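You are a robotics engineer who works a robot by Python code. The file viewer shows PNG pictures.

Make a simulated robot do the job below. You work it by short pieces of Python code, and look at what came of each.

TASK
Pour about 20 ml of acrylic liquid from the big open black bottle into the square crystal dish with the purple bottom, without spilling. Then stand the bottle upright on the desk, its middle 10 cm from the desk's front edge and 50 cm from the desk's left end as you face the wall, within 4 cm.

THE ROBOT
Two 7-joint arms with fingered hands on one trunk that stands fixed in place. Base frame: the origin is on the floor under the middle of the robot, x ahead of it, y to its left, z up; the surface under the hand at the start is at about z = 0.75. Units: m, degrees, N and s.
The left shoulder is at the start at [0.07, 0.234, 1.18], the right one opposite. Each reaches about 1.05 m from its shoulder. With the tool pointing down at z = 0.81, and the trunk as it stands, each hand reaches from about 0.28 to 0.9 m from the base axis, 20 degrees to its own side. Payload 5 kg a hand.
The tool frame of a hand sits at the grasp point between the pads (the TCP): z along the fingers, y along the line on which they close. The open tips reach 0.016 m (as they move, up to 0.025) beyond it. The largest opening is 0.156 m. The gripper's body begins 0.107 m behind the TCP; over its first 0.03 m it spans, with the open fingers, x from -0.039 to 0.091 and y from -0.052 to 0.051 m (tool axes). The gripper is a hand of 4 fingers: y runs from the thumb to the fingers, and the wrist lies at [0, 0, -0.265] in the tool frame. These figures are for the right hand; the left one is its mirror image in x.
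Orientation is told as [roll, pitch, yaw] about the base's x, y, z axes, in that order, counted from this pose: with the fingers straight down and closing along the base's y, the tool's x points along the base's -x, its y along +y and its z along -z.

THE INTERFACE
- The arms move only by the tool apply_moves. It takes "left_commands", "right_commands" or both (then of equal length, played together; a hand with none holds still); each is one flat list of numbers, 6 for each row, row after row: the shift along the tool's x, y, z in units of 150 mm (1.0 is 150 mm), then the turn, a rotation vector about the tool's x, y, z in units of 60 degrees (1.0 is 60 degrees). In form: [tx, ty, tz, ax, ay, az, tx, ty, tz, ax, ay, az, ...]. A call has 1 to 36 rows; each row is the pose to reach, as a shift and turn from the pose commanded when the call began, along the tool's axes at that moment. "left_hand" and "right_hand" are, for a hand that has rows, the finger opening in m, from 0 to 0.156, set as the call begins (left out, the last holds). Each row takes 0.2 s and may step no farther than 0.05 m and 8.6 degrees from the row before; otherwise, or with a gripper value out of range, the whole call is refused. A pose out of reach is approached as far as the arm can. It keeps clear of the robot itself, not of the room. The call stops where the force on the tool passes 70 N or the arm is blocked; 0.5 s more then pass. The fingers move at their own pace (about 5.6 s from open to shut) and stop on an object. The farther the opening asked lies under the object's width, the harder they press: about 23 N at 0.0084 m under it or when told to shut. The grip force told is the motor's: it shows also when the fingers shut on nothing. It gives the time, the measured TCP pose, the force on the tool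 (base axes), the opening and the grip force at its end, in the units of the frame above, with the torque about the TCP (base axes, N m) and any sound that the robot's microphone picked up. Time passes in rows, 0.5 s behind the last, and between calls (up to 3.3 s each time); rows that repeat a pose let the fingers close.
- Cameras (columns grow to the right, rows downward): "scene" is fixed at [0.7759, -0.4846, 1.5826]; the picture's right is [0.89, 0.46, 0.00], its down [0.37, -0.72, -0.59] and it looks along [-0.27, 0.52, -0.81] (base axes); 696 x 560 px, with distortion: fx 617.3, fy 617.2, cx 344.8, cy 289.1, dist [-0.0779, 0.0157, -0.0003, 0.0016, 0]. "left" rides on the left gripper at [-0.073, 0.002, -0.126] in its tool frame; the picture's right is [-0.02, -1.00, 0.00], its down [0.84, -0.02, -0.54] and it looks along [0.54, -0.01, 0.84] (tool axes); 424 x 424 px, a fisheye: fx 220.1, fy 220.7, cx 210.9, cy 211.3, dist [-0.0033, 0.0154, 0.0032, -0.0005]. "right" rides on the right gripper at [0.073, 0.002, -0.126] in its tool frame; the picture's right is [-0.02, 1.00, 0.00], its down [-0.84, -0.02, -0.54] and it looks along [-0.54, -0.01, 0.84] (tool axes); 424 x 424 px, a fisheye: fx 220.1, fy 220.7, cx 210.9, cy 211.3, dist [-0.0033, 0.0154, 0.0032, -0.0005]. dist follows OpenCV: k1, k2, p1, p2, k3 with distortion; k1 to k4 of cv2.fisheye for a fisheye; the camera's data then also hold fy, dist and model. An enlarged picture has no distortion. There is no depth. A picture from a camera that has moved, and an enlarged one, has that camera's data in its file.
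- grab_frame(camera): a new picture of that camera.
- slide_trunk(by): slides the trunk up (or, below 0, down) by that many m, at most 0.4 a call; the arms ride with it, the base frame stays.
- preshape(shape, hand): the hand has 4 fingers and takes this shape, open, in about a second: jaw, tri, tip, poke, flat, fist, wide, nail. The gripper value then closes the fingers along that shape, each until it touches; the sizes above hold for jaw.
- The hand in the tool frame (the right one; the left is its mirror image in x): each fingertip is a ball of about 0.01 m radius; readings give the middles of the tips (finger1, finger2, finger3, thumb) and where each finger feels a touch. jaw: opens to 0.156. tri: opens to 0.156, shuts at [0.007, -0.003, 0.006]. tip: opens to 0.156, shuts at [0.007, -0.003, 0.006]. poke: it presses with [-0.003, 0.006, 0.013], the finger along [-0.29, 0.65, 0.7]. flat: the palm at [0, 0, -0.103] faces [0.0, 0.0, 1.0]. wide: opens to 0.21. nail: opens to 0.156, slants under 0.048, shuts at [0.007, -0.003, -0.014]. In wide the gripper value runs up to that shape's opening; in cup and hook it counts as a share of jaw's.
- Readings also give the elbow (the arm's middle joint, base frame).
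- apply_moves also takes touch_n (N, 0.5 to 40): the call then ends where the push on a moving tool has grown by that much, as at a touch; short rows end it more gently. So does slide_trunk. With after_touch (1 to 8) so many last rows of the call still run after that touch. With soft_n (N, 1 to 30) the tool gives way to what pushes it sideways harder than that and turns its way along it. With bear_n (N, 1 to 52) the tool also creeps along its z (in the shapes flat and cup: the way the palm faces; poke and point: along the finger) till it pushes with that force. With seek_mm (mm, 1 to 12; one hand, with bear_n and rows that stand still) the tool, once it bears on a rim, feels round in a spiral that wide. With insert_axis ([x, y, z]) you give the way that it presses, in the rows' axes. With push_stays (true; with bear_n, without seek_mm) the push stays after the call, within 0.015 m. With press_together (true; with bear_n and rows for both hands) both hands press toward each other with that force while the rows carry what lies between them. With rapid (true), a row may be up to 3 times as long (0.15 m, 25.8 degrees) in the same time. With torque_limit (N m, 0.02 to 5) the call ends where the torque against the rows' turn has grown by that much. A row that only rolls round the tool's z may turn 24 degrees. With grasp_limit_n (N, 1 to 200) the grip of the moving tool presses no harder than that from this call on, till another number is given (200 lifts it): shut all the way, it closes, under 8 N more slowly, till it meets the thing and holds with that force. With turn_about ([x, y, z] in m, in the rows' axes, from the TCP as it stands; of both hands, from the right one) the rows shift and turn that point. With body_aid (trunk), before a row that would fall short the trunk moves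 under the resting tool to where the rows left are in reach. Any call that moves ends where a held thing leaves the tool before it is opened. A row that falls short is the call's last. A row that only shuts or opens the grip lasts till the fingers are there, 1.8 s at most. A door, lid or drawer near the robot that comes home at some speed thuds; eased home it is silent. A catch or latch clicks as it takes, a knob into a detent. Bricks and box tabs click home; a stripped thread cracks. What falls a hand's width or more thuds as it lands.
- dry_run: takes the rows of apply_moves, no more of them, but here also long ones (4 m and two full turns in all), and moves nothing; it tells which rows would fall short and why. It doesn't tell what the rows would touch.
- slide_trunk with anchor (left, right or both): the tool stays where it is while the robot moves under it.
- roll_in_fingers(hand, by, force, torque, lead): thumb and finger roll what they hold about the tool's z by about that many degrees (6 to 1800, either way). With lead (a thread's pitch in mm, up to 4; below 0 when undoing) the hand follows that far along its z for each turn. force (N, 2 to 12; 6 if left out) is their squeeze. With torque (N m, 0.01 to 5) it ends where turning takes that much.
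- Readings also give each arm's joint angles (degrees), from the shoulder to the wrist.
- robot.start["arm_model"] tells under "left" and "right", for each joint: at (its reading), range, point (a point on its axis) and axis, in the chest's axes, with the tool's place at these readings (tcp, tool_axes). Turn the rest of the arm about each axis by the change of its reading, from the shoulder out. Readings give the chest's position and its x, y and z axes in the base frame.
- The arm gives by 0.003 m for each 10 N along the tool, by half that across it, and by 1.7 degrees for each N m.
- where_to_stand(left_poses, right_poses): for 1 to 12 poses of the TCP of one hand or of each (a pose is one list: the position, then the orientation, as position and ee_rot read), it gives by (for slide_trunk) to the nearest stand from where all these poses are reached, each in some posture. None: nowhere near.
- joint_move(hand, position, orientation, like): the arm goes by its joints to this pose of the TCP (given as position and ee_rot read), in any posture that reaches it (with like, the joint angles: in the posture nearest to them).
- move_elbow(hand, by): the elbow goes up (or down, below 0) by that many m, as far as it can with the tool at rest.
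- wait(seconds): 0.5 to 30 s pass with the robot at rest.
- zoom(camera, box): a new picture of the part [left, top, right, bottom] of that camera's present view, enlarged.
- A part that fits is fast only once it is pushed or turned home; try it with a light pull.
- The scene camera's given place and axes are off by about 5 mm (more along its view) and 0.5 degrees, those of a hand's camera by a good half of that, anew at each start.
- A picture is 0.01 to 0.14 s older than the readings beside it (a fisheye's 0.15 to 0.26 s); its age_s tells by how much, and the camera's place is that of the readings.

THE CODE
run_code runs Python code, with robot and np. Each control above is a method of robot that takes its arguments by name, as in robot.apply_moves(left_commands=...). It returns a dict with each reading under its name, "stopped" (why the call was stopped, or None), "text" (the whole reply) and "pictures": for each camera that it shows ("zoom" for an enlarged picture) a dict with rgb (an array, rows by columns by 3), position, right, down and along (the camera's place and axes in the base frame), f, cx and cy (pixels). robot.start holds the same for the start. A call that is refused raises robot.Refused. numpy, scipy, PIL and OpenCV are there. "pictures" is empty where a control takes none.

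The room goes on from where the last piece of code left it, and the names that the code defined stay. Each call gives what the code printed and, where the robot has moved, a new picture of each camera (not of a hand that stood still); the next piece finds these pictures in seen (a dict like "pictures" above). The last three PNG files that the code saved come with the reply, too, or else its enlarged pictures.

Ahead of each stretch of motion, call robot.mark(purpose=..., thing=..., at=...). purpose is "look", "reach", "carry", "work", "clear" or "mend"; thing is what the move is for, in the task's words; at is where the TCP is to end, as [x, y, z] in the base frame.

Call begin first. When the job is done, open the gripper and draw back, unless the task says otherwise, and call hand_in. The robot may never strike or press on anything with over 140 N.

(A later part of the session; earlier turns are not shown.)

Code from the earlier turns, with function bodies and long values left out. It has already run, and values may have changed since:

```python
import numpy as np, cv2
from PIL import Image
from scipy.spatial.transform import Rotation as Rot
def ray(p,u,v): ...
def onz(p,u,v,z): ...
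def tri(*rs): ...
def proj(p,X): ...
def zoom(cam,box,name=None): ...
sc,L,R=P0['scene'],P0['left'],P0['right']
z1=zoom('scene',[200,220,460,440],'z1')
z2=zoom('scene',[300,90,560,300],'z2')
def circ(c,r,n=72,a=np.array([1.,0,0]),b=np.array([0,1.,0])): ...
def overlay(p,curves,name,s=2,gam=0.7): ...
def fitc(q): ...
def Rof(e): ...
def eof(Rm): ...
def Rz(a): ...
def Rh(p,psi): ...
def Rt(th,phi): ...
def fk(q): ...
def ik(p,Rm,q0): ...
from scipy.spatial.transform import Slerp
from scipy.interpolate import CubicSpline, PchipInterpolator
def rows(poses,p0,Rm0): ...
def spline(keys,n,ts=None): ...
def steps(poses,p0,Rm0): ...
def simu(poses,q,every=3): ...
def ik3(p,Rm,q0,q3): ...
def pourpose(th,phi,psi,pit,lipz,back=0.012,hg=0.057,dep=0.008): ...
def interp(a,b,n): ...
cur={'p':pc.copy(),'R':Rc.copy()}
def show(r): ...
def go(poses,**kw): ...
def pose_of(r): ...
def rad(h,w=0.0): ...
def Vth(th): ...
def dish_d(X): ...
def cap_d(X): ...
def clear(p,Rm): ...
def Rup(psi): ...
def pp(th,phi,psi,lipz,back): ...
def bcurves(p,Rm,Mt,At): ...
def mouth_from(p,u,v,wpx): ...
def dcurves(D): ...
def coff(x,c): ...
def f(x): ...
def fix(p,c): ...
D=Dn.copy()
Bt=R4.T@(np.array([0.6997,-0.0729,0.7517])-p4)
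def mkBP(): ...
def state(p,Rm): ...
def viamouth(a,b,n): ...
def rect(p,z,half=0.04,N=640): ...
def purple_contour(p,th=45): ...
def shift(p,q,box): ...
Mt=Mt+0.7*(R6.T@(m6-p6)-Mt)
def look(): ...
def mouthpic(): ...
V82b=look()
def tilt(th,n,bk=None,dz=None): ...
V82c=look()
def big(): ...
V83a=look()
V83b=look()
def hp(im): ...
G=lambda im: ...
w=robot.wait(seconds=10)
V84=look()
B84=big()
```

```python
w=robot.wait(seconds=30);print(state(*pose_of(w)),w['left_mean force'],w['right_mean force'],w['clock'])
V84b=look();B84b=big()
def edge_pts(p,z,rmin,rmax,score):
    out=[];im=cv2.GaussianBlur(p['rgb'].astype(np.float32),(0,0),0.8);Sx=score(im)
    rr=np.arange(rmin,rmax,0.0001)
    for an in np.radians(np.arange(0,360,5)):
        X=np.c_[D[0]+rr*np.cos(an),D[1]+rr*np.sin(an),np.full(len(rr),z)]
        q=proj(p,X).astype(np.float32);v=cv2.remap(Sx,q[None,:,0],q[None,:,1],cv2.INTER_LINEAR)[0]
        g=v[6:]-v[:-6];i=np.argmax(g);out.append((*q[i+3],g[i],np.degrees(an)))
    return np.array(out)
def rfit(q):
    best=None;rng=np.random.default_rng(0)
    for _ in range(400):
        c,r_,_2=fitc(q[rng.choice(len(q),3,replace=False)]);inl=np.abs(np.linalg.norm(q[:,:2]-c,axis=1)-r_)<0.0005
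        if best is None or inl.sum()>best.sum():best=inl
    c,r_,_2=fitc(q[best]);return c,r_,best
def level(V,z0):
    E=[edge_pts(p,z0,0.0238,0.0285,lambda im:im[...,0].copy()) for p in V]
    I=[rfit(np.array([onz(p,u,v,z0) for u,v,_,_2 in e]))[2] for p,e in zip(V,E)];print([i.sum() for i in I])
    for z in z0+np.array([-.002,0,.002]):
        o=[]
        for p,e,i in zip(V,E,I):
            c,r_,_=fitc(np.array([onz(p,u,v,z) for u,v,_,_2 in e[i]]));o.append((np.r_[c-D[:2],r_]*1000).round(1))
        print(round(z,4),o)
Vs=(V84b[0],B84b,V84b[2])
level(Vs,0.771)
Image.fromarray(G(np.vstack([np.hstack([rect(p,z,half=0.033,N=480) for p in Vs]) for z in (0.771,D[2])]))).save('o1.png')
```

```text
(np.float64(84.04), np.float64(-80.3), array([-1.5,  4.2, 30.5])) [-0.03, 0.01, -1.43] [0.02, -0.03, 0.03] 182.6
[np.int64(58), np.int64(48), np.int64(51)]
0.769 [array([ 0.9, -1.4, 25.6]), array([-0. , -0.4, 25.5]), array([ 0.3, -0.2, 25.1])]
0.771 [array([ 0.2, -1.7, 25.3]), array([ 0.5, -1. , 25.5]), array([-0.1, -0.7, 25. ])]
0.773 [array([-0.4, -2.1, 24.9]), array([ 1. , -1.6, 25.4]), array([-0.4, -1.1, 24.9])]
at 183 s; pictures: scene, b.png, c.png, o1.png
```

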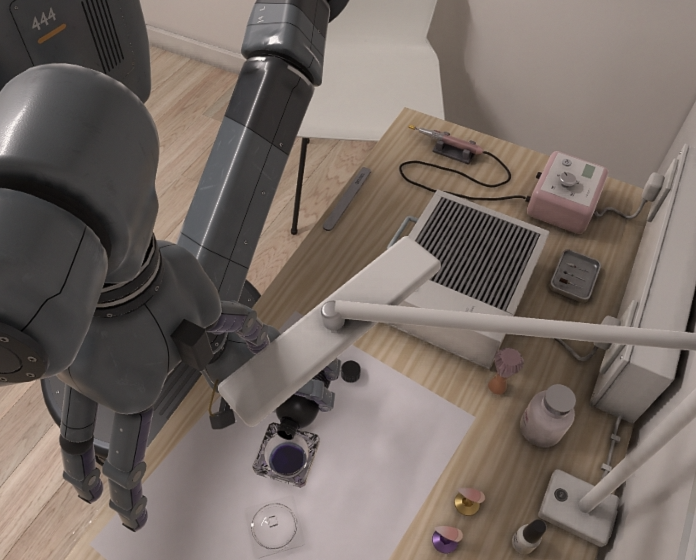

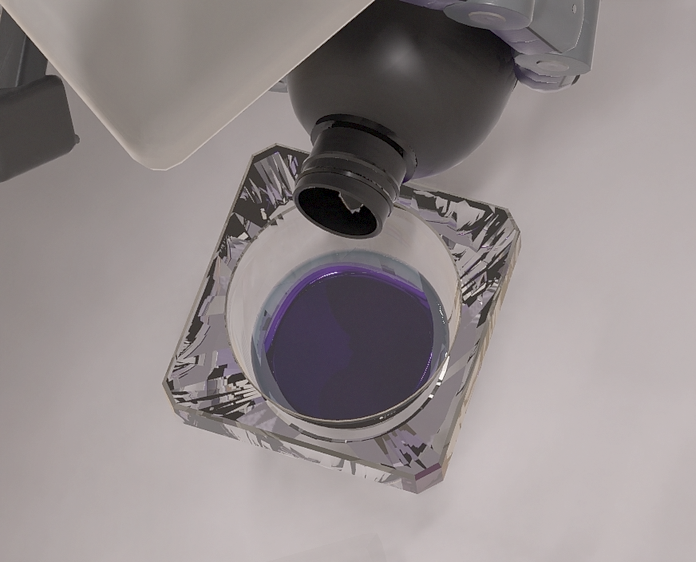

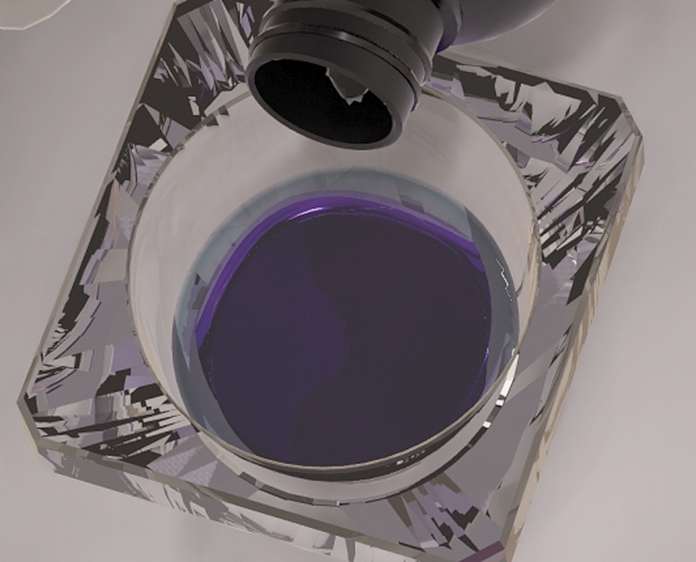

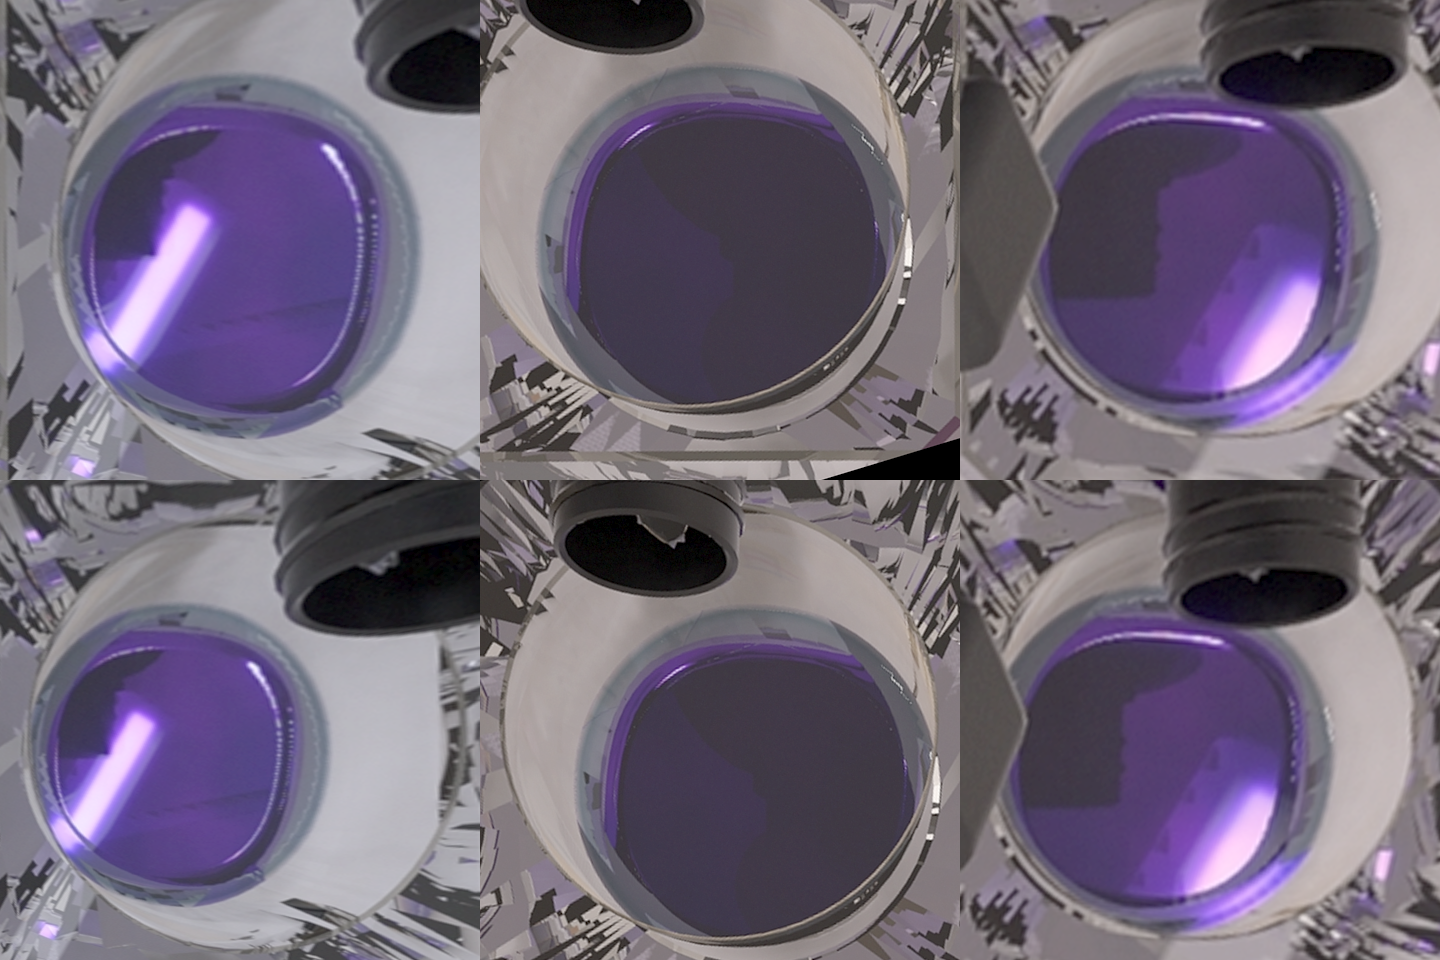

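```python
r=tilt(84.42,5,dz=0.0032)
w=robot.wait(seconds=6)
w=robot.wait(seconds=30);print(state(*pose_of(w)),w['left_mean force'],w['right_mean force'],w['clock'])
V85=look();B85=big()
Vs=(V85[0],B85,V85[2])
level(Vs,0.773)
```

```text
clear [41.  9. 34. 27.  5. 66.]
{'stopped': None, 'clock': 183.6, 'left_position': [0.5552, -0.1646, 0.8212], 'left_ee_rot': [35.4, 10.3, -68.8], 'left_force': [-0.3, 0.4, -0.6], 'left_ft_torque': [0.03, 0.0, -0.01], 'left_opening': 0.0449, 'left_grasp_force': 18.1, 'left_joint angles': [102.6, -15.0, -117.9, 74.7, -100.4, 84.0, -71.4], 'left_elbow': [0.3985, 0.1156, 1.2362], 'chest position': [0.001, 0.0002, 1.18]}
err mm [-0.1  0.   0.5] deg [ 0.01  0.04 -0.25]
(np.float64(84.43), np.float64(-80.2), array([-1.2,  3.9, 30.2])) []
(np.float64(84.43), np.float64(-80.2), array([-1.3,  4.1, 30.3])) [-0.01, 0.05, -1.46] [-0.02, -0.01, 0.01] 219.8
[np.int64(34), np.int64(49), np.int64(43)]
0.771 [array([-0.2, -2.4, 25.7]), array([ 0.2, -0.6, 26. ]), array([-0.3, -1.1, 26. ])]
0.773 [array([-0.8, -2.8, 25.3]), array([ 0.7, -1.2, 25.9]), array([-0.7, -1.6, 25.9])]
0.775 [array([-1.5, -3.2, 25. ]), array([ 1.2, -1.8, 25.8]), array([-1. , -2. , 25.8])]
at 220 s; pictures: scene, a.png, b.png, c.png
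```

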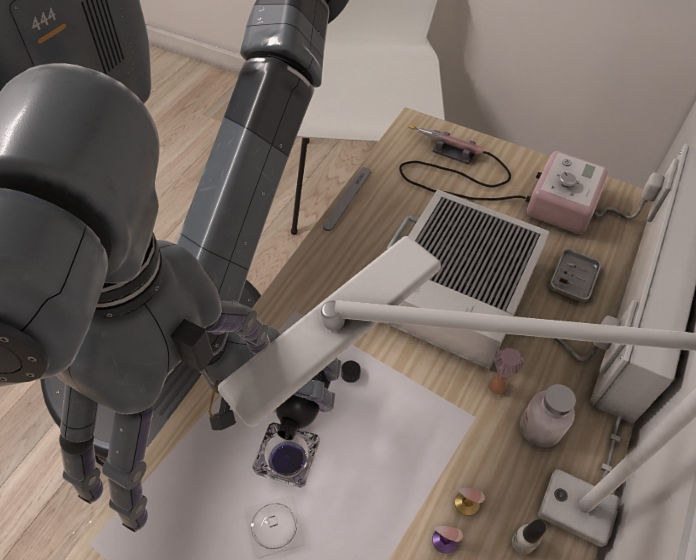

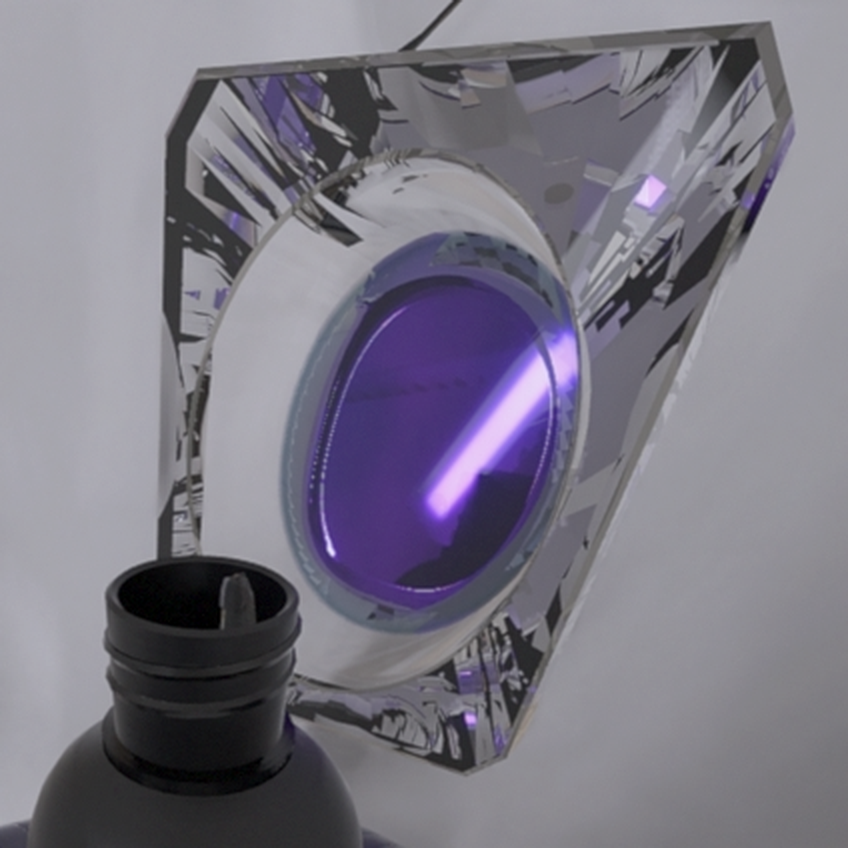

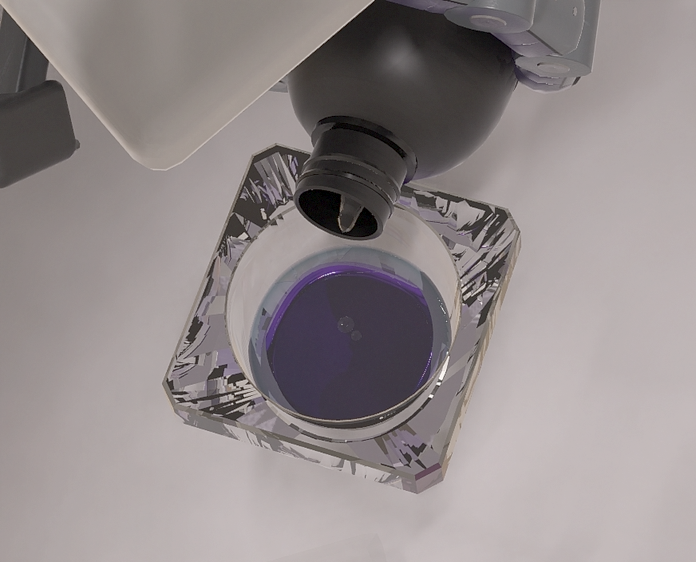

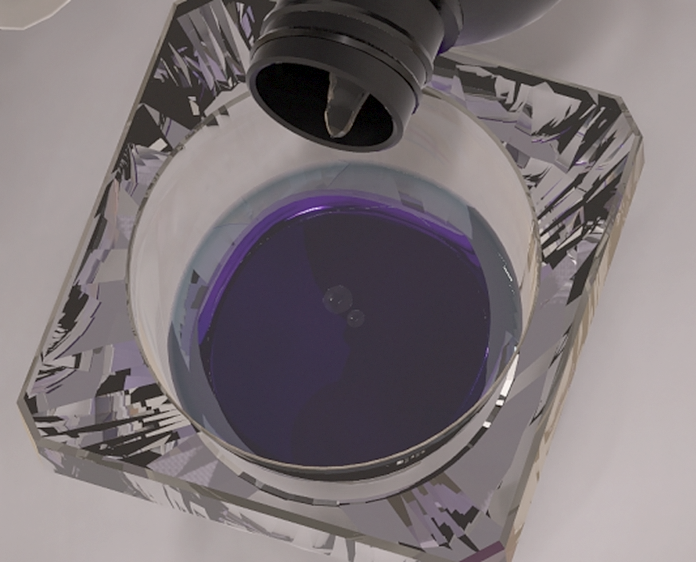

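```python
def ringfit(p,z0,rmin,rmax,sc_):
    e=edge_pts(p,z0,rmin,rmax,sc_)
    q=np.array([onz(p,u,v,z0) for u,v,_,_2 in e]);c,r_,i=rfit(q)
    for _ in range(3):
        i=np.abs(np.linalg.norm(q[:,:2]-c,axis=1)-r_)<0.00025;c,r_,_2=fitc(q[i])
    return e[i,:2],c,r_
red=lambda im:np.maximum(im[...,0],55).astype(np.float32)
dark=lambda im:-im.mean(2)
rims=[]
for p in (B85,V85[2],V85[0]):
    e,c,r_=ringfit(p,D[2],0.028,0.0315,dark);rims.append(c);print('rim',len(e),((c-D[:2])*1000).round(2),r_)
def lev2(ps,z0,rmin=0.024):
    rs=[]
    for p,cr in zip(ps,rims):
        e,c,r_=ringfit(p,z0,rmin,0.0285,red);o=p['position'];d=np.r_[c,z0]-o;d/=np.linalg.norm(d);rs.append((o,d))
        t=((cr-o[:2])@d[:2])/(d[:2]@d[:2]);print('  n',len(e),'r %.2f'%(r_*1000),'z by axis %.4f'%(o[2]+t*d[2]))
    print('  tri',tri(*rs[:2]))
for nm,ps in (('84',(B84,V84[2],V84[0])),('84b',(B84b,V84b[2],V84b[0])),('85',(B85,V85[2],V85[0]))):
    print(nm);lev2(ps,0.7705)
# floor from single drops, scene against right camera
def unrect(x,y,z,half=0.03,N=480): return Rz(11)@np.array([(x+.5)/N*2*half-half,-((y+.5)/N*2*half-half),0])+[D[0],D[1],z]
for tr in [((183,321),(152,328),(139,323)),((313,249),(338,244),(323,238)),((117,179),(144,179),(131,175))]:
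    rs=[]
    for p,(x,y) in zip(V82b if tr[0][0]!=117 else V82c,tr):
        d=unrect(x,y,0.766)-p['position'];rs.append((p['position'],d/np.linalg.norm(d)))
    print(tri(*rs[1:]))
```

```text
rim 49 [ 0.22 -0.6 ] 0.029671491405233626
rim 28 [ 0.18 -0.45] 0.029262815096238695
rim 20 [ 0.9  -1.23] 0.02956234695523706
84
  n 47 r 25.85 z by axis 0.7684
  n 33 r 24.88 z by axis 0.7699
  n 34 r 25.27 z by axis 0.7686
  tri (array([ 0.5685, -0.247 ,  0.7691]), [0.0002786932449121666, 0.0002786932449122627])
84b
  n 45 r 25.83 z by axis 0.7683
  n 37 r 24.86 z by axis 0.7701
  n 37 r 25.26 z by axis 0.7683
  tri (array([ 0.5685, -0.247 ,  0.7692]), [0.0002997716093316933, 0.0002997716093316887])
85
  n 47 r 26.31 z by axis 0.7697
  n 30 r 25.10 z by axis 0.7714
  n 27 r 25.66 z by axis 0.7666
  tri (array([ 0.5689, -0.2476,  0.772 ]), [6.572615498531501e-05, 6.572615498537088e-05])
(array([ 0.5584, -0.2582,  0.7619]), [3.1944825307313533e-06, 3.1944825307063285e-06])
(array([ 0.5792, -0.2432,  0.7615]), [4.5053439138666407e-05, 4.505343913861529e-05])
(array([ 0.5539, -0.2401,  0.762 ]), [3.0722823529422134e-05, 3.072282352932664e-05])
at 220 s; pictures: none, as the robot has not moved
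```

```python
r=tilt(85.04,5,dz=0.0034)
w=robot.wait(seconds=6)
w=robot.wait(seconds=30);print(state(*pose_of(w)),w['left_mean force'],w['right_mean force'],w['clock'])
V86=look();B86=big()
lev2((B86,V86[2],V86[0]),0.7725)
```

```text
clear [42.  9. 35. 28.  5. 66.]
{'stopped': None, 'clock': 220.9, 'left_position': [0.5545, -0.1638, 0.8203], 'left_ee_rot': [35.4, 11.0, -68.6], 'left_force': [0.0, -0.5, -2.1], 'left_ft_torque': [-0.03, -0.03, -0.02], 'left_opening': 0.0449, 'left_grasp_force': 18.2, 'left_joint angles': [102.5, -15.2, -117.9, 74.2, -100.2, 84.4, -72.0], 'left_elbow': [0.3973, 0.1142, 1.2376], 'chest position': [0.001, 0.0002, 1.18]}
err mm [-0.8  0.8 -0.9] deg [ 0.05  0.19 -0.05]
(np.float64(85.12), np.float64(-80.0), array([-1.6,  4.7, 28.4])) []
(np.float64(85.02), np.float64(-80.0), array([-1.6,  4.8, 28.6])) [-0.04, 0.0, -1.34] [-0.01, -0.01, -0.03] 257.1
  n 33 r 26.07 z by axis 0.7779
  n 26 r 25.66 z by axis 0.7755
  n 43 r 26.56 z by axis 0.7707
  tri (array([ 0.5683, -0.2479,  0.779 ]), [0.00028987814991916224, 0.00028987814991917455])
at 257 s; pictures: scene, a.png, b.png, c.png
```

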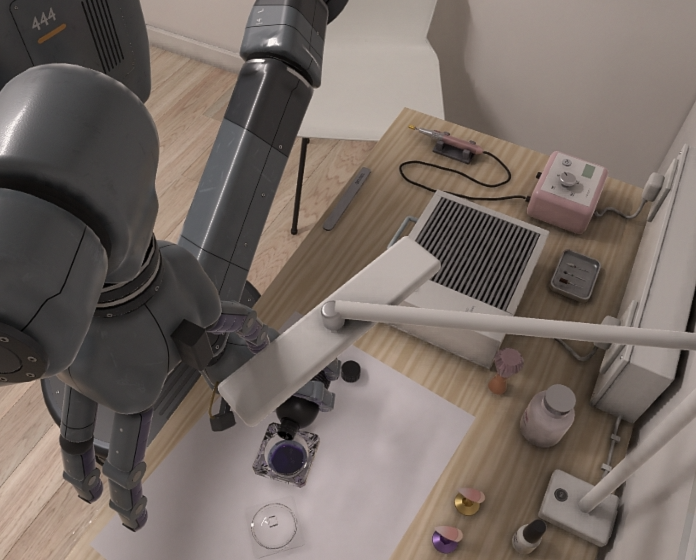

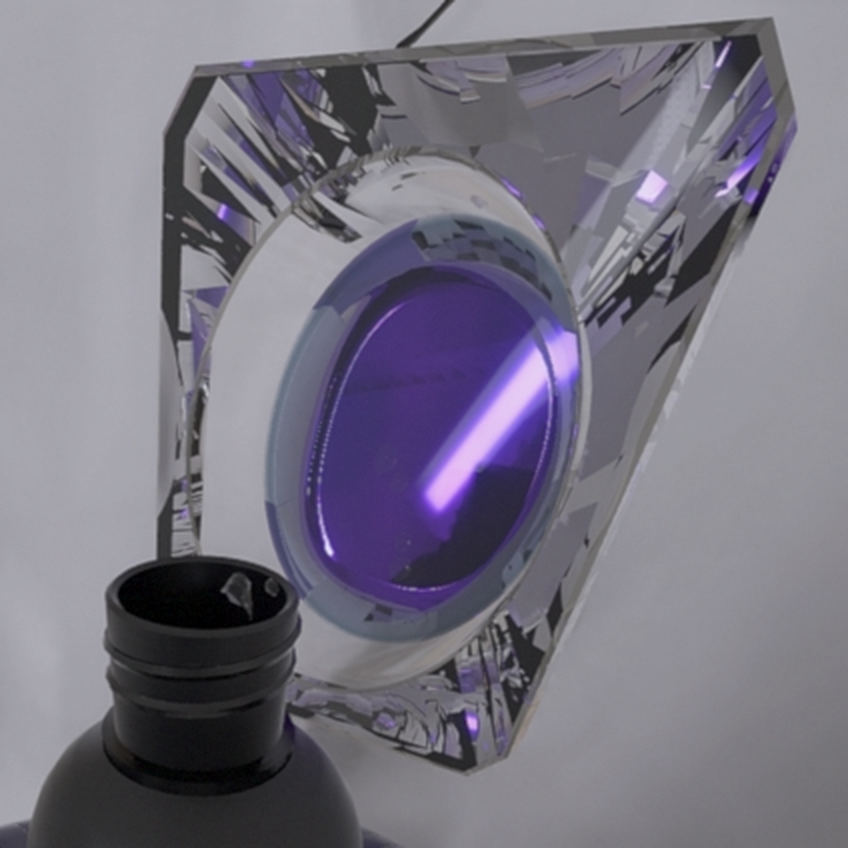

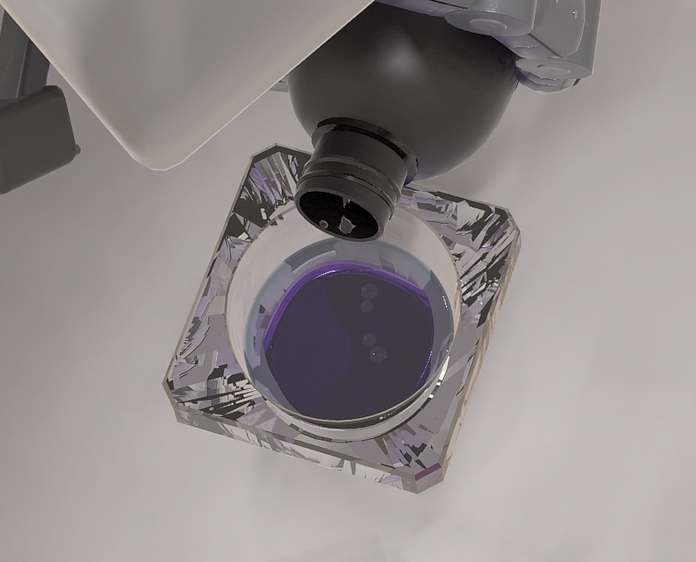

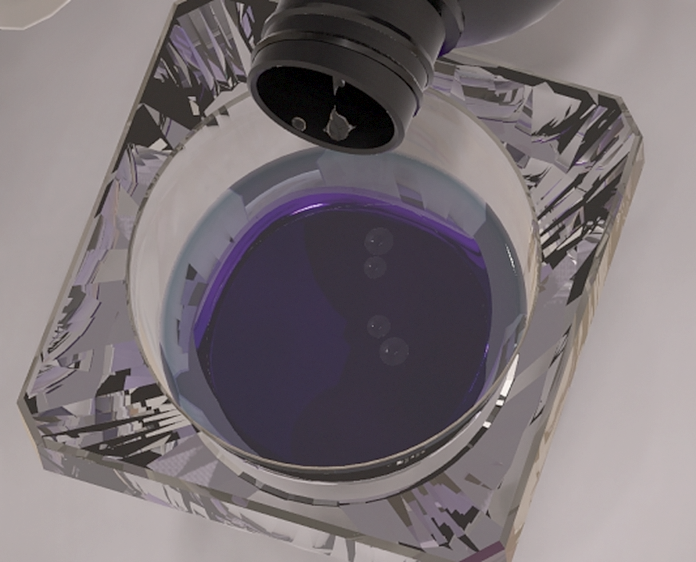

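```python
scf=fix(sc,'s');Lf=fix(L,'l0');z2f=fix(z2,'s');z1f=fix(z1,'s')
print('corner',onz(z2f,279,50,.751),'left end',onz(z2f,440,104,.751),[onz(Lf,u/3,v/3,.751) for u,v in [(103,105),(135,380),(160,495)]])
print('front',onz(z2f,0,420,.751),onz(z1f,325,0,.751),onz(z1f,172,196,.751),[onz(Lf,u/3,v/3,.751) for u,v in [(340,702),(550,709),(900,714)]])
zb8=zoom('left',[110,60,330,280]);p8,R8=pose_of(w)
At=(Mt-Bt)/np.linalg.norm(Mt-Bt);print(At,np.linalg.norm(Mt-Bt));BP=mkBP()
overlay(fix(zb8,'l'),bcurves(p8,R8,Mt,At),'o1',2)
s0=state(cur['p'],cur['R']);print(s0)
T=np.array([0.481,0.045,0.751])
def placepose(psi,dz): Rm=Rup(psi);return T+[0,0,dz]-Rm@Bt,Rm
for psi in (-15,-5,5,15):
    pl=placepose(psi,0);back=-Rz(psi)[:,0]
    seq=[pp(70,-80,-45,0.85,0.012),pp(40,-78,-42,0.90,0.02),(np.array([0.51,-0.08,0.845]),Rup((psi-30)/2)),placepose(psi,0.02),pl,(pl[0]+0.04*back+[0,0,0.03],pl[1]),(pl[0]+0.07*back+[0,0,0.12],Rh(30,psi))]
    print(psi,robot.dry_run(left_commands=rows(seq,cur['p'],cur['R']))['text'])
```

```text
corner [0.3846 0.5493 0.751 ] left end [0.5248 0.5477 0.751 ] [array([0.9195, 0.546 , 0.751 ]), array([0.6956, 0.5481, 0.751 ]), array([0.5944, 0.55  , 0.751 ])]
front [0.3822 0.1031 0.751 ] [0.3844 0.1762 0.751 ] [ 0.3802 -0.0224  0.751 ] [array([0.3808, 0.4175, 0.751 ]), array([0.3823, 0.217 , 0.751 ]), array([ 0.3787, -0.1049,  0.751 ])]
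[-0.9407  0.0124 -0.3391] 0.1344489682684775
(np.float64(84.24), np.float64(-79.4), array([-0.7,  3.8, 29.4]))
-15 left hand would fall short: row 5, 7 (row 5: joint 3, 5 at its end (1 is at the shoulder); short by 0.02 m and 0.0 degrees; the last pose is in reach with the trunk moved by 0.1 m; with body_aid the robot looks for a place from which the rows are in reach)
left fingertips at the last pose, as now bent (base frame): [[0.442, 0.086, 0.943], [0.422, 0.095, 0.905], [0.404, 0.029, 0.905], [0.427, 0.028, 0.944]]
-5 left hand would fall short: row 7 (row 7: the arm would meet the robot's body; short by 0.044 m and 5.0 degrees; the last pose is in reach with the trunk moved by 0.1 m; with body_aid the robot looks for a place from which the rows are in reach)
left fingertips at the last pose, as now bent (base frame): [[0.435, 0.079, 0.943], [0.414, 0.084, 0.905], [0.408, 0.016, 0.905], [0.431, 0.019, 0.944]]
5 left hand would fall short: row 7 (row 7: the arm would meet the robot's body; short by 0.013 m and 1.0 degrees; the last pose is in reach with the trunk moved by 0.1 m; with body_aid the robot looks for a place from which the rows are in reach)
left fingertips at the last pose, as now bent (base frame): [[0.43, 0.07, 0.943], [0.408, 0.072, 0.905], [0.414, 0.004, 0.905], [0.436, 0.011, 0.944]]
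15 every row is in reach
left fingertips at the last pose, as now bent (base frame): [[0.427, 0.061, 0.943], [0.404, 0.059, 0.905], [0.422, -0.007, 0.905], [0.443, 0.003, 0.944]]
at 257 s; pictures: scene, o1.png
```

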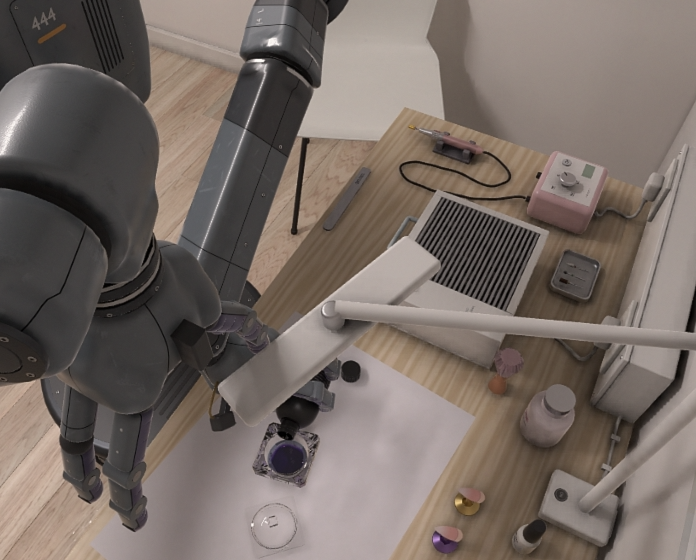

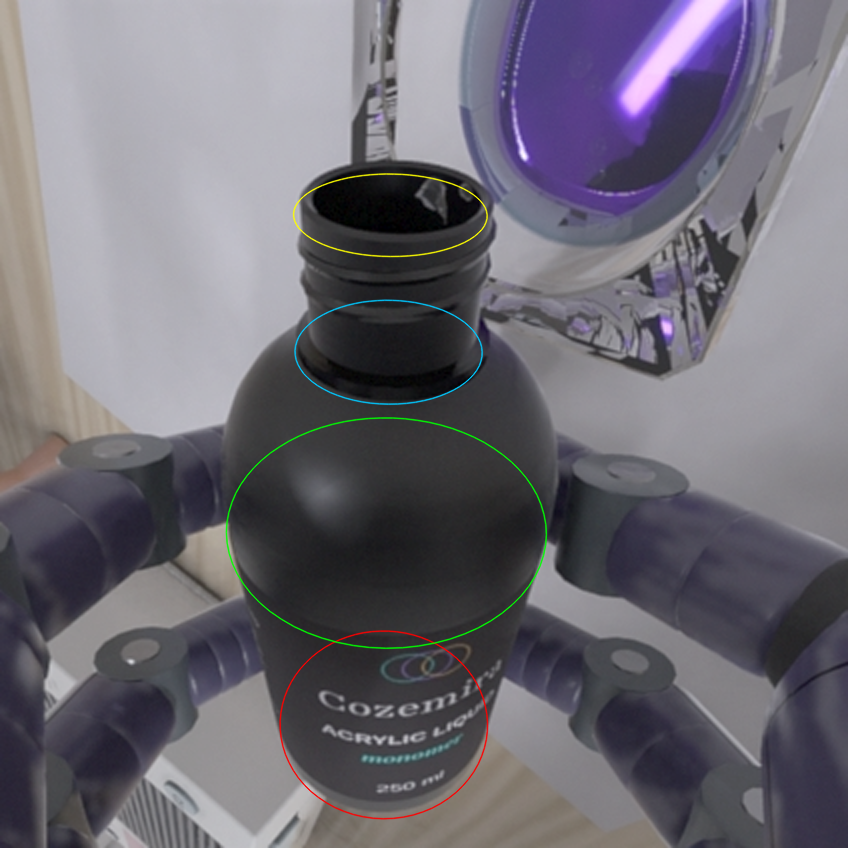

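```python
n=16;u=np.arange(1,n+1)/n;u=0.15*u+0.85*u*u*(3-2*u)
LZ2=PchipInterpolator([30,50,60,70,75,80,84.24],[0.909,0.884,0.868,0.850,0.840,0.831,D[2]+0.0294])
BKf=PchipInterpolator([30,50,70,84.24],[0.016,0.012,0.010,0.004])
p_,R_=pp(84.24,-79.4,-45,D[2]+0.0294,0.004);dR=Rot.from_matrix(cur['R']@R_.T).as_rotvec();dp=cur['p']-p_;print(dp,np.degrees(dR))
path4=[]
for t in u:
    th=84.24+(32-84.24)*t;p,Rm=pp(th,-79.4+4*t,-45+6*t,float(LZ2(th)),float(BKf(th)))
    path4.append((p+dp*(1-t),Rot.from_rotvec(dR*(1-t)).as_matrix()@Rm))
print([state(*s_)[0] for s_ in path4[:4]])
cl=np.array([clear(*s_) for s_ in path4]);print(cl.min(0));assert cl.min()>=4
robot.mark(purpose='work',thing='tip the black bottle back over the dish',at=[float(x) for x in path4[-1][0]])
r=go(path4);print(state(*pose_of(r)),r['left_touch'])
zb9=zoom('left',[110,60,330,280],'zb9');p9,R9=pose_of(r)
zs9=zoom('scene',[220,360,360,500],'zs9')
zr9=zoom('right',[230,70,350,190],'zr9')
```

```text
[ 0.0001 -0.0001  0.    ] [ 0.111  -0.5657  0.1019]
[np.float64(83.26), np.float64(81.36), np.float64(78.67), np.float64(75.34)]
[32.  9. 33. 28.  6. 66.]
{'stopped': None, 'clock': 260.6, 'left_position': [0.5533, -0.185, 0.8417], 'left_ee_rot': [25.3, -40.6, -61.1], 'left_force': [-0.2, 0.2, -1.0], 'left_ft_torque': [-0.02, -0.01, 0.02], 'left_opening': 0.0451, 'left_grasp_force': 17.5, 'left_joint angles': [103.9, 8.3, -114.7, 107.4, -135.8, 58.3, -20.3], 'left_elbow': [0.4131, 0.2566, 1.2511], 'chest position': [0.0009, 0.0002, 1.18]}
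err mm [-1.8  1.  -1.2] deg [-0.08 -0.06 -0.29]
(np.float64(31.9), np.float64(-75.8), array([ -6. ,  16. , 111.3])) [[-0.0213, 0.0248, 0.0025], [0.0215, 0.0292, 0.006], [0.0216, -0.0268, 0.0063], [-0.021, -0.0261, -0.0036]]
at 261 s; pictures: scene, left, zb9.png, zs9.png, zr9.png
```

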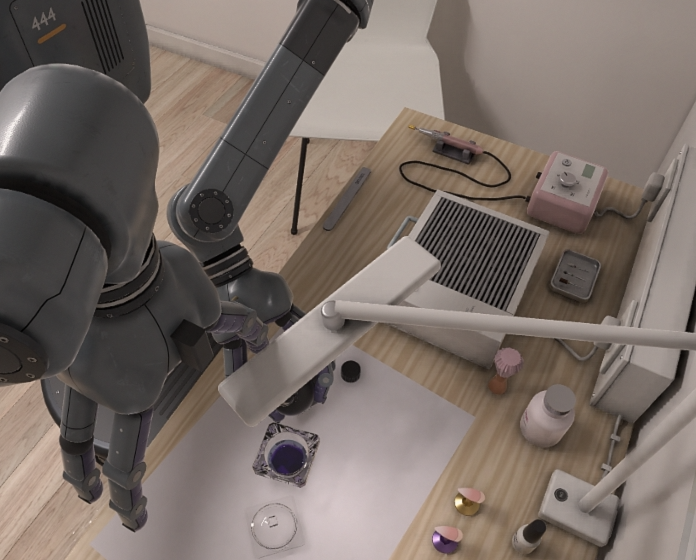

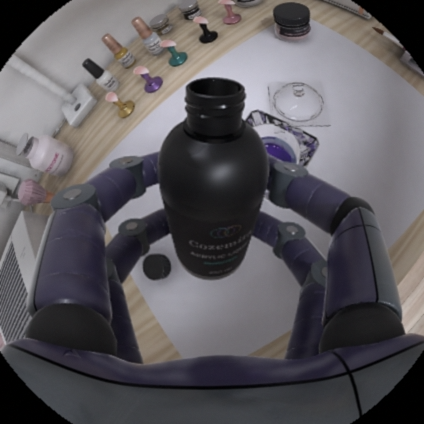

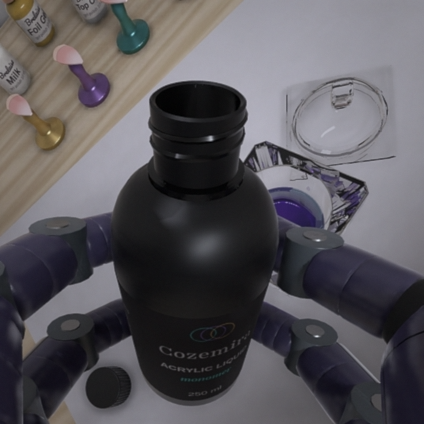

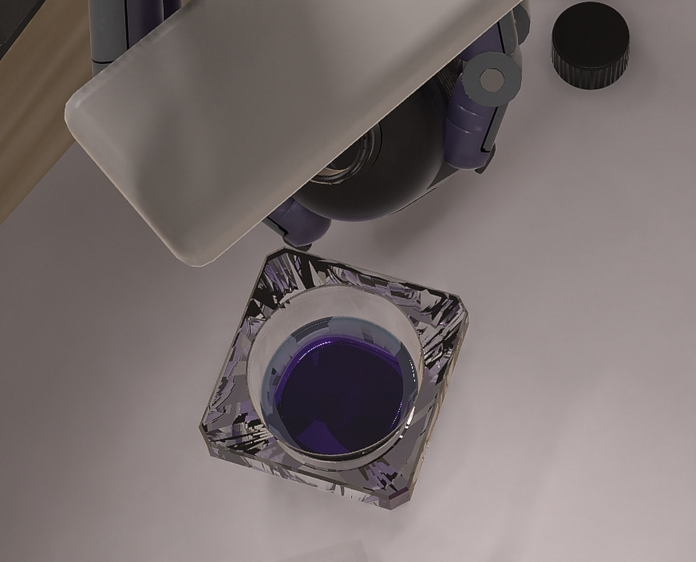

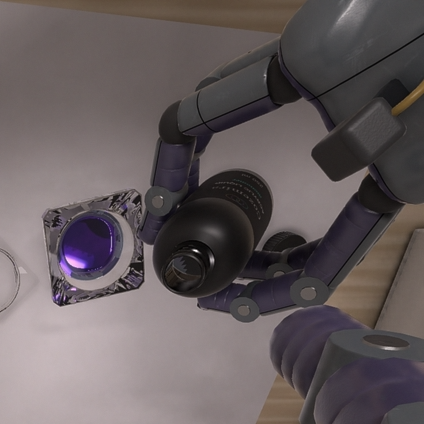

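```python
T=np.array([0.482,0.049,0.751]);PSI=17
pl=placepose(PSI,0.009)
n=24
K=spline([[*cur['p'],32,-39],[0.515,-0.09,0.845,8,-16],[0.487,0.025,0.836,0,11],[*pl[0],0,PSI]],n,ts=[0,0.36,0.78,1])
path5=[(k[:3],Rt(k[3],k[4]-36.4)@Rup(k[4])) for k in K]
cl=np.array([clear(*s_) for s_ in path5]);print(cl.min(0),steps(path5,cur['p'],cur['R']))
d=robot.dry_run(left_commands=rows(path5+[placepose(PSI,-0.004)],cur['p'],cur['R']))['text'];print(d)
assert 'every row is in reach' in d
robot.mark(purpose='carry',thing='big open black bottle, to its spot on the desk',at=[float(x) for x in placepose(PSI,0)[0]])
r=go(path5);p10,R10=pose_of(r);print('base',p10+R10@Bt,'axis',R10@At)
zb10=zoom('left',[110,60,330,280],'zb10')
zs10=zoom('scene',[270,170,400,320],'zs10')
zr10=zoom('right',[330,60,410,140],'zr10')
```

```text
[ 8. 26. 33. 27. 15. 52.] (np.float64(0.016917658242176895), np.float64(4.065118861937888))
every row is in reach
left fingertips at the last pose, as now bent (base frame): [[0.491, 0.083, 0.822], [0.476, 0.083, 0.781], [0.496, 0.017, 0.78], [0.509, 0.026, 0.822]]
{'stopped': None, 'clock': 265.7, 'left_position': [0.4878, 0.0508, 0.8155], 'left_ee_rot': [2.1, -70.2, 14.9], 'left_force': [0.2, 1.2, -0.7], 'left_ft_torque': [0.01, 0.01, 0.04], 'left_opening': 0.0444, 'left_grasp_force': 17.9, 'left_joint angles': [105.1, -6.4, -134.7, 119.9, -137.6, 104.6, 63.6], 'left_elbow': [0.4132, 0.1691, 1.2514], 'chest position': [0.0009, 0.0005, 1.18]}
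err mm [-0.9  1.4 -0.1] deg [ 0.01 -0.03 -0.09]
base [0.4811 0.0504 0.7599] axis [-0.0006 -0.0002  1.    ]
at 266 s; pictures: scene, left, zb10.png, zs10.png, zr10.png
```

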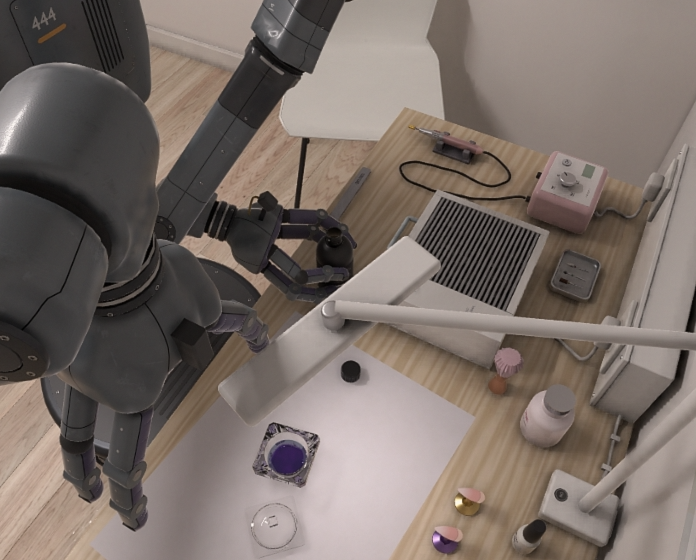

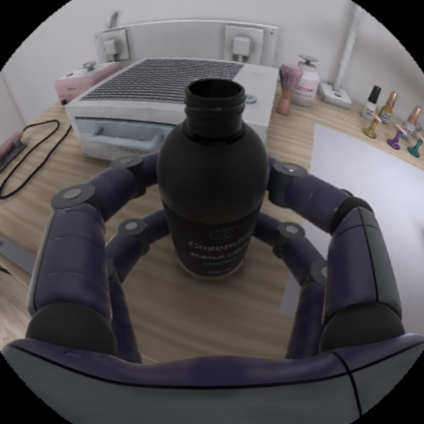

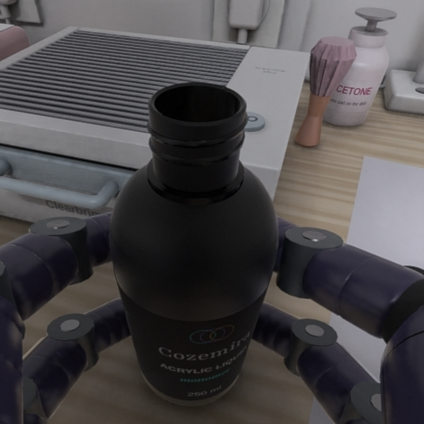

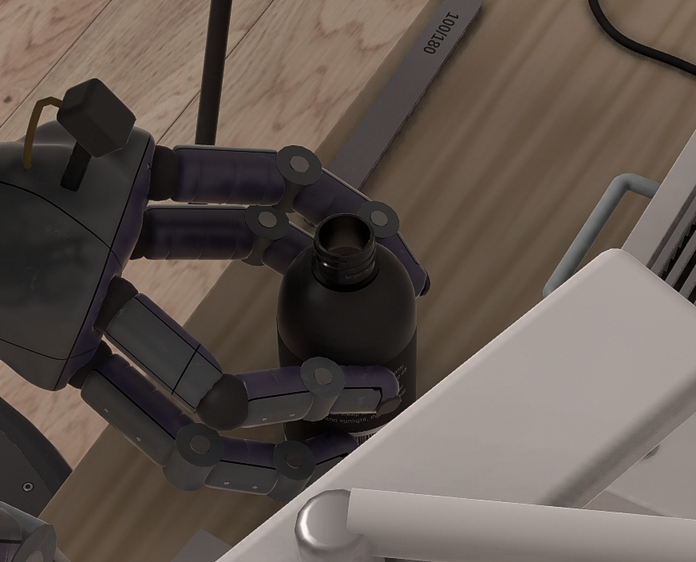

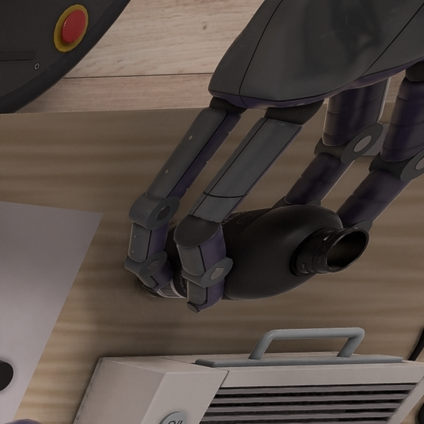

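```python
ps=[placepose(PSI,dz) for dz in np.arange(0.0075,-0.0061,-0.0015)]
r=go(ps,touch_n=3);p11,R11=pose_of(r);print('base',p11+R11@Bt,'axis',R11@At)
w=robot.wait(seconds=0.5);print(w['left_mean force'],w['left_position'],w['left_ft_torque'])
```

```text
{'stopped': "stopped in row 8 (left hand): the force on the tool changed by as much as was asked; the commanded pose now lies on the row's line, as far along as the tool got", 'clock': 267.7, 'left_position': [0.4875, 0.0477, 0.8079], 'left_ee_rot': [2.2, -70.1, 14.9], 'left_force': [0.1, 0.3, 1.8], 'left_ft_torque': [-0.02, 0.03, -0.02], 'left_opening': 0.0444, 'left_grasp_force': 17.8, 'left_joint angles': [104.1, -6.9, -135.3, 118.9, -138.0, 104.3, 63.8], 'left_elbow': [0.4117, 0.1697, 1.2394], 'chest position': [0.0007, 0.0005, 1.18]}
err mm [-1.2 -1.7  7.3] deg [ 0.02  0.07 -0.  ]
base [0.4807 0.0473 0.7523] axis [ 0.0013 -0.0003  1.    ]
[0.21, -0.14, 1.02] [0.4873, 0.0481, 0.8079] [-0.03, 0.02, 0.01]
at 268 s; pictures: scene, left
```

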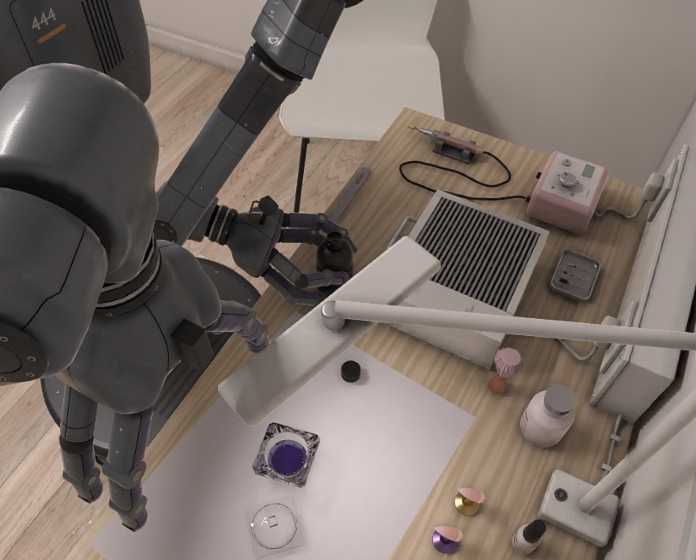

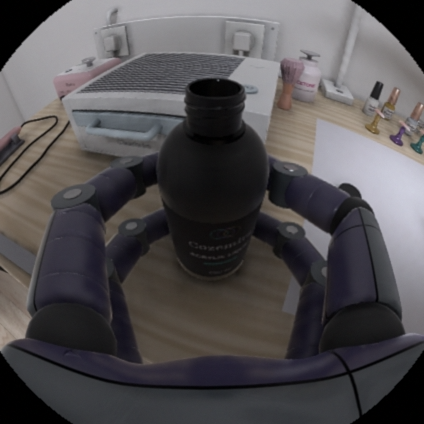

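```python
p0_,R0_=cur['p'].copy(),cur['R'].copy();back=-Rz(PSI)[:,0]
K=spline([[*p0_,0],[*(p0_+0.035*back+[0,0,0.04]),0.1],[*(p0_+0.05*back+[0,0,0.11]),0.5],[*(p0_+0.05*back+[0,0,0.18]),1]],14)
sl=Slerp([0,1],Rot.from_matrix([R0_,Rh(45,PSI)]))
path6=[(k[:3],sl(float(np.clip(k[3],0,1))).as_matrix()) for k in K]
d=robot.dry_run(left_commands=rows(path6,p0_,R0_))['text'];print(d)
assert 'every row is in reach' in d
robot.mark(purpose='clear',thing='big open black bottle',at=[float(x) for x in path6[-1][0]])
r=go([(p0_,R0_)],left_hand=0.11);print(r.get('left_touch'))
if r['left_opening']<0.085:
    r=robot.wait(seconds=1.0);print(r['left_opening'],r.get('left_touch'))
assert r['left_opening']>0.08
r=go(path6)
zf1=zoom('scene',[270,170,400,320],'zf1')
zf2=zoom('right',[330,60,410,140],'zf2')
zf3=zoom('scene',[210,370,370,530],'zf3')
```

```text
every row is in reach
left fingertips at the last pose, as now bent (base frame): [[0.449, 0.07, 0.998], [0.419, 0.065, 0.967], [0.438, 0.0, 0.967], [0.467, 0.014, 1.0]]
{'stopped': None, 'clock': 270.0, 'left_position': [0.4884, 0.0494, 0.8064], 'left_ee_rot': [2.1, -70.1, 14.9], 'left_force': [0.9, -0.2, -0.8], 'left_ft_torque': [0.0, 0.03, -0.01], 'left_opening': 0.1075, 'left_grasp_force': 0.0, 'left_joint angles': [104.0, -6.9, -135.4, 118.9, -138.1, 104.4, 63.9], 'left_elbow': [0.4092, 0.1671, 1.2392], 'chest position': [0.0008, 0.0004, 1.18]}
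err mm [ 0.9  1.7 -1.5] deg [-0.03 -0.01 -0.09]
None
{'stopped': None, 'clock': 273.3, 'left_position': [0.4401, 0.0342, 0.9863], 'left_ee_rot': [-0.3, -45.2, 17.2], 'left_force': [0.8, 0.5, 0.8], 'left_ft_torque': [0.01, 0.02, -0.02], 'left_opening': 0.1075, 'left_grasp_force': 0.0, 'left_joint angles': [126.2, 23.8, -108.6, 134.1, -105.9, 90.6, 35.1], 'left_elbow': [0.3463, 0.349, 1.3692], 'chest position': [0.0008, 0.0005, 1.1797]}
err mm [ 0.4  1.1 -1.6] deg [-0.14 -0.25 -0.01]
at 273 s; pictures: scene, left, zf1.png, zf2.png, zf3.png
```

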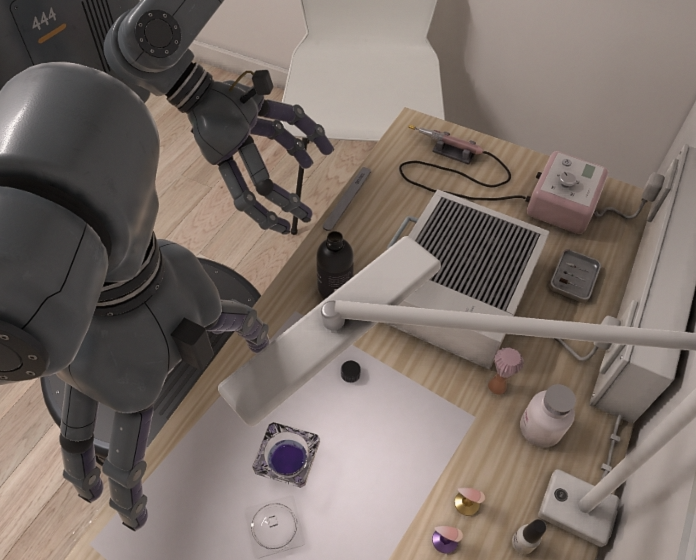

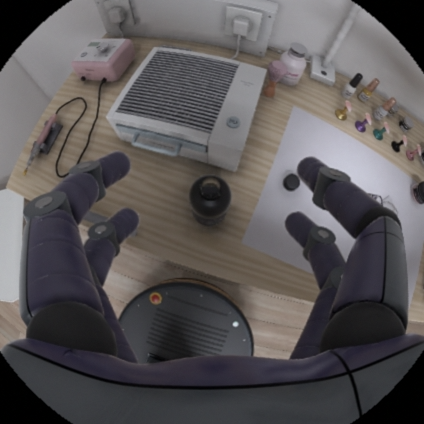

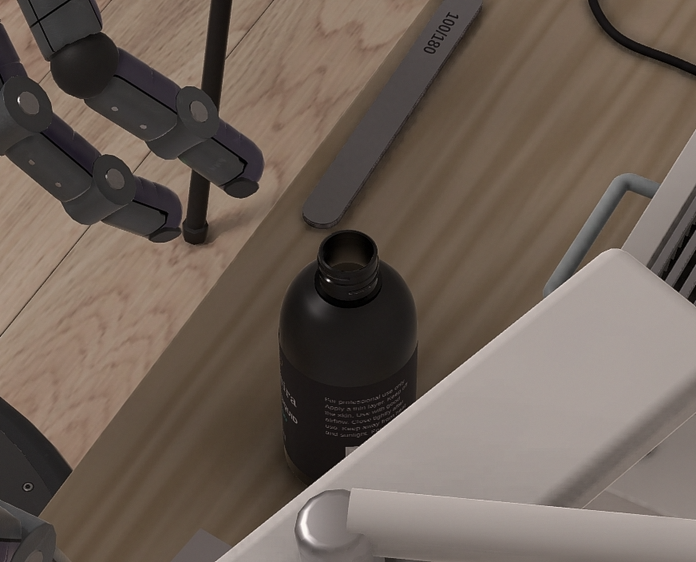

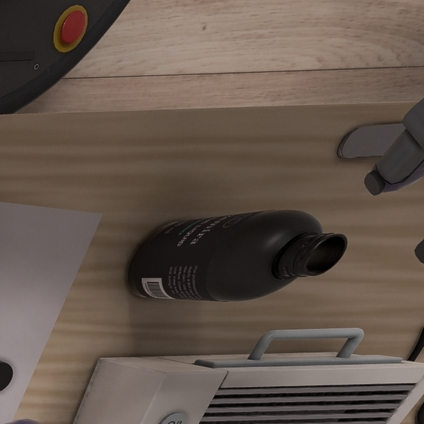

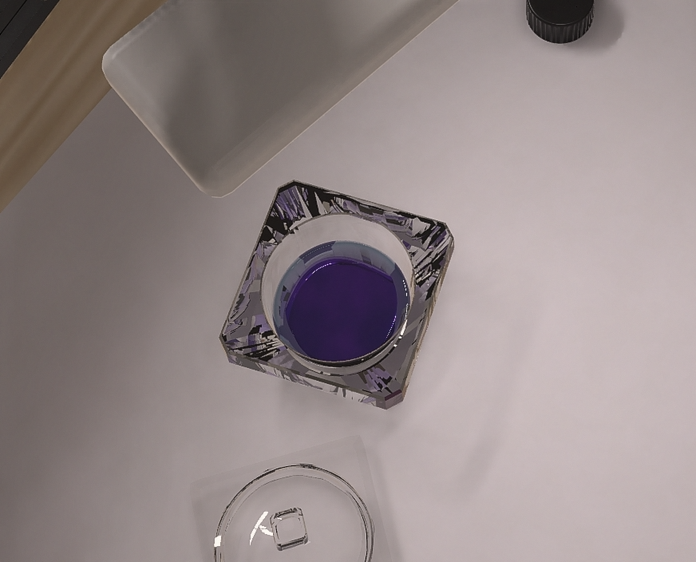

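```python
m,e=tri(ray(fix(zf1,'s'),348,251),ray(fix(zf2,'r'),326,254),ray(fix(seen['left'],'l'),210,189))
print(m,e,'from front',m[0]-0.381,'from left end',0.549-m[1])
```

```text
[0.4818 0.0496 0.8822] [0.002263718353520063, 0.001575999120662371, 0.002919420417366241] from front 0.10079976084530895 from left end 0.4994227999372018
at 273 s; pictures: none, as the robot has not moved
```

Request:
hand_in()

```text
Handed in.
```

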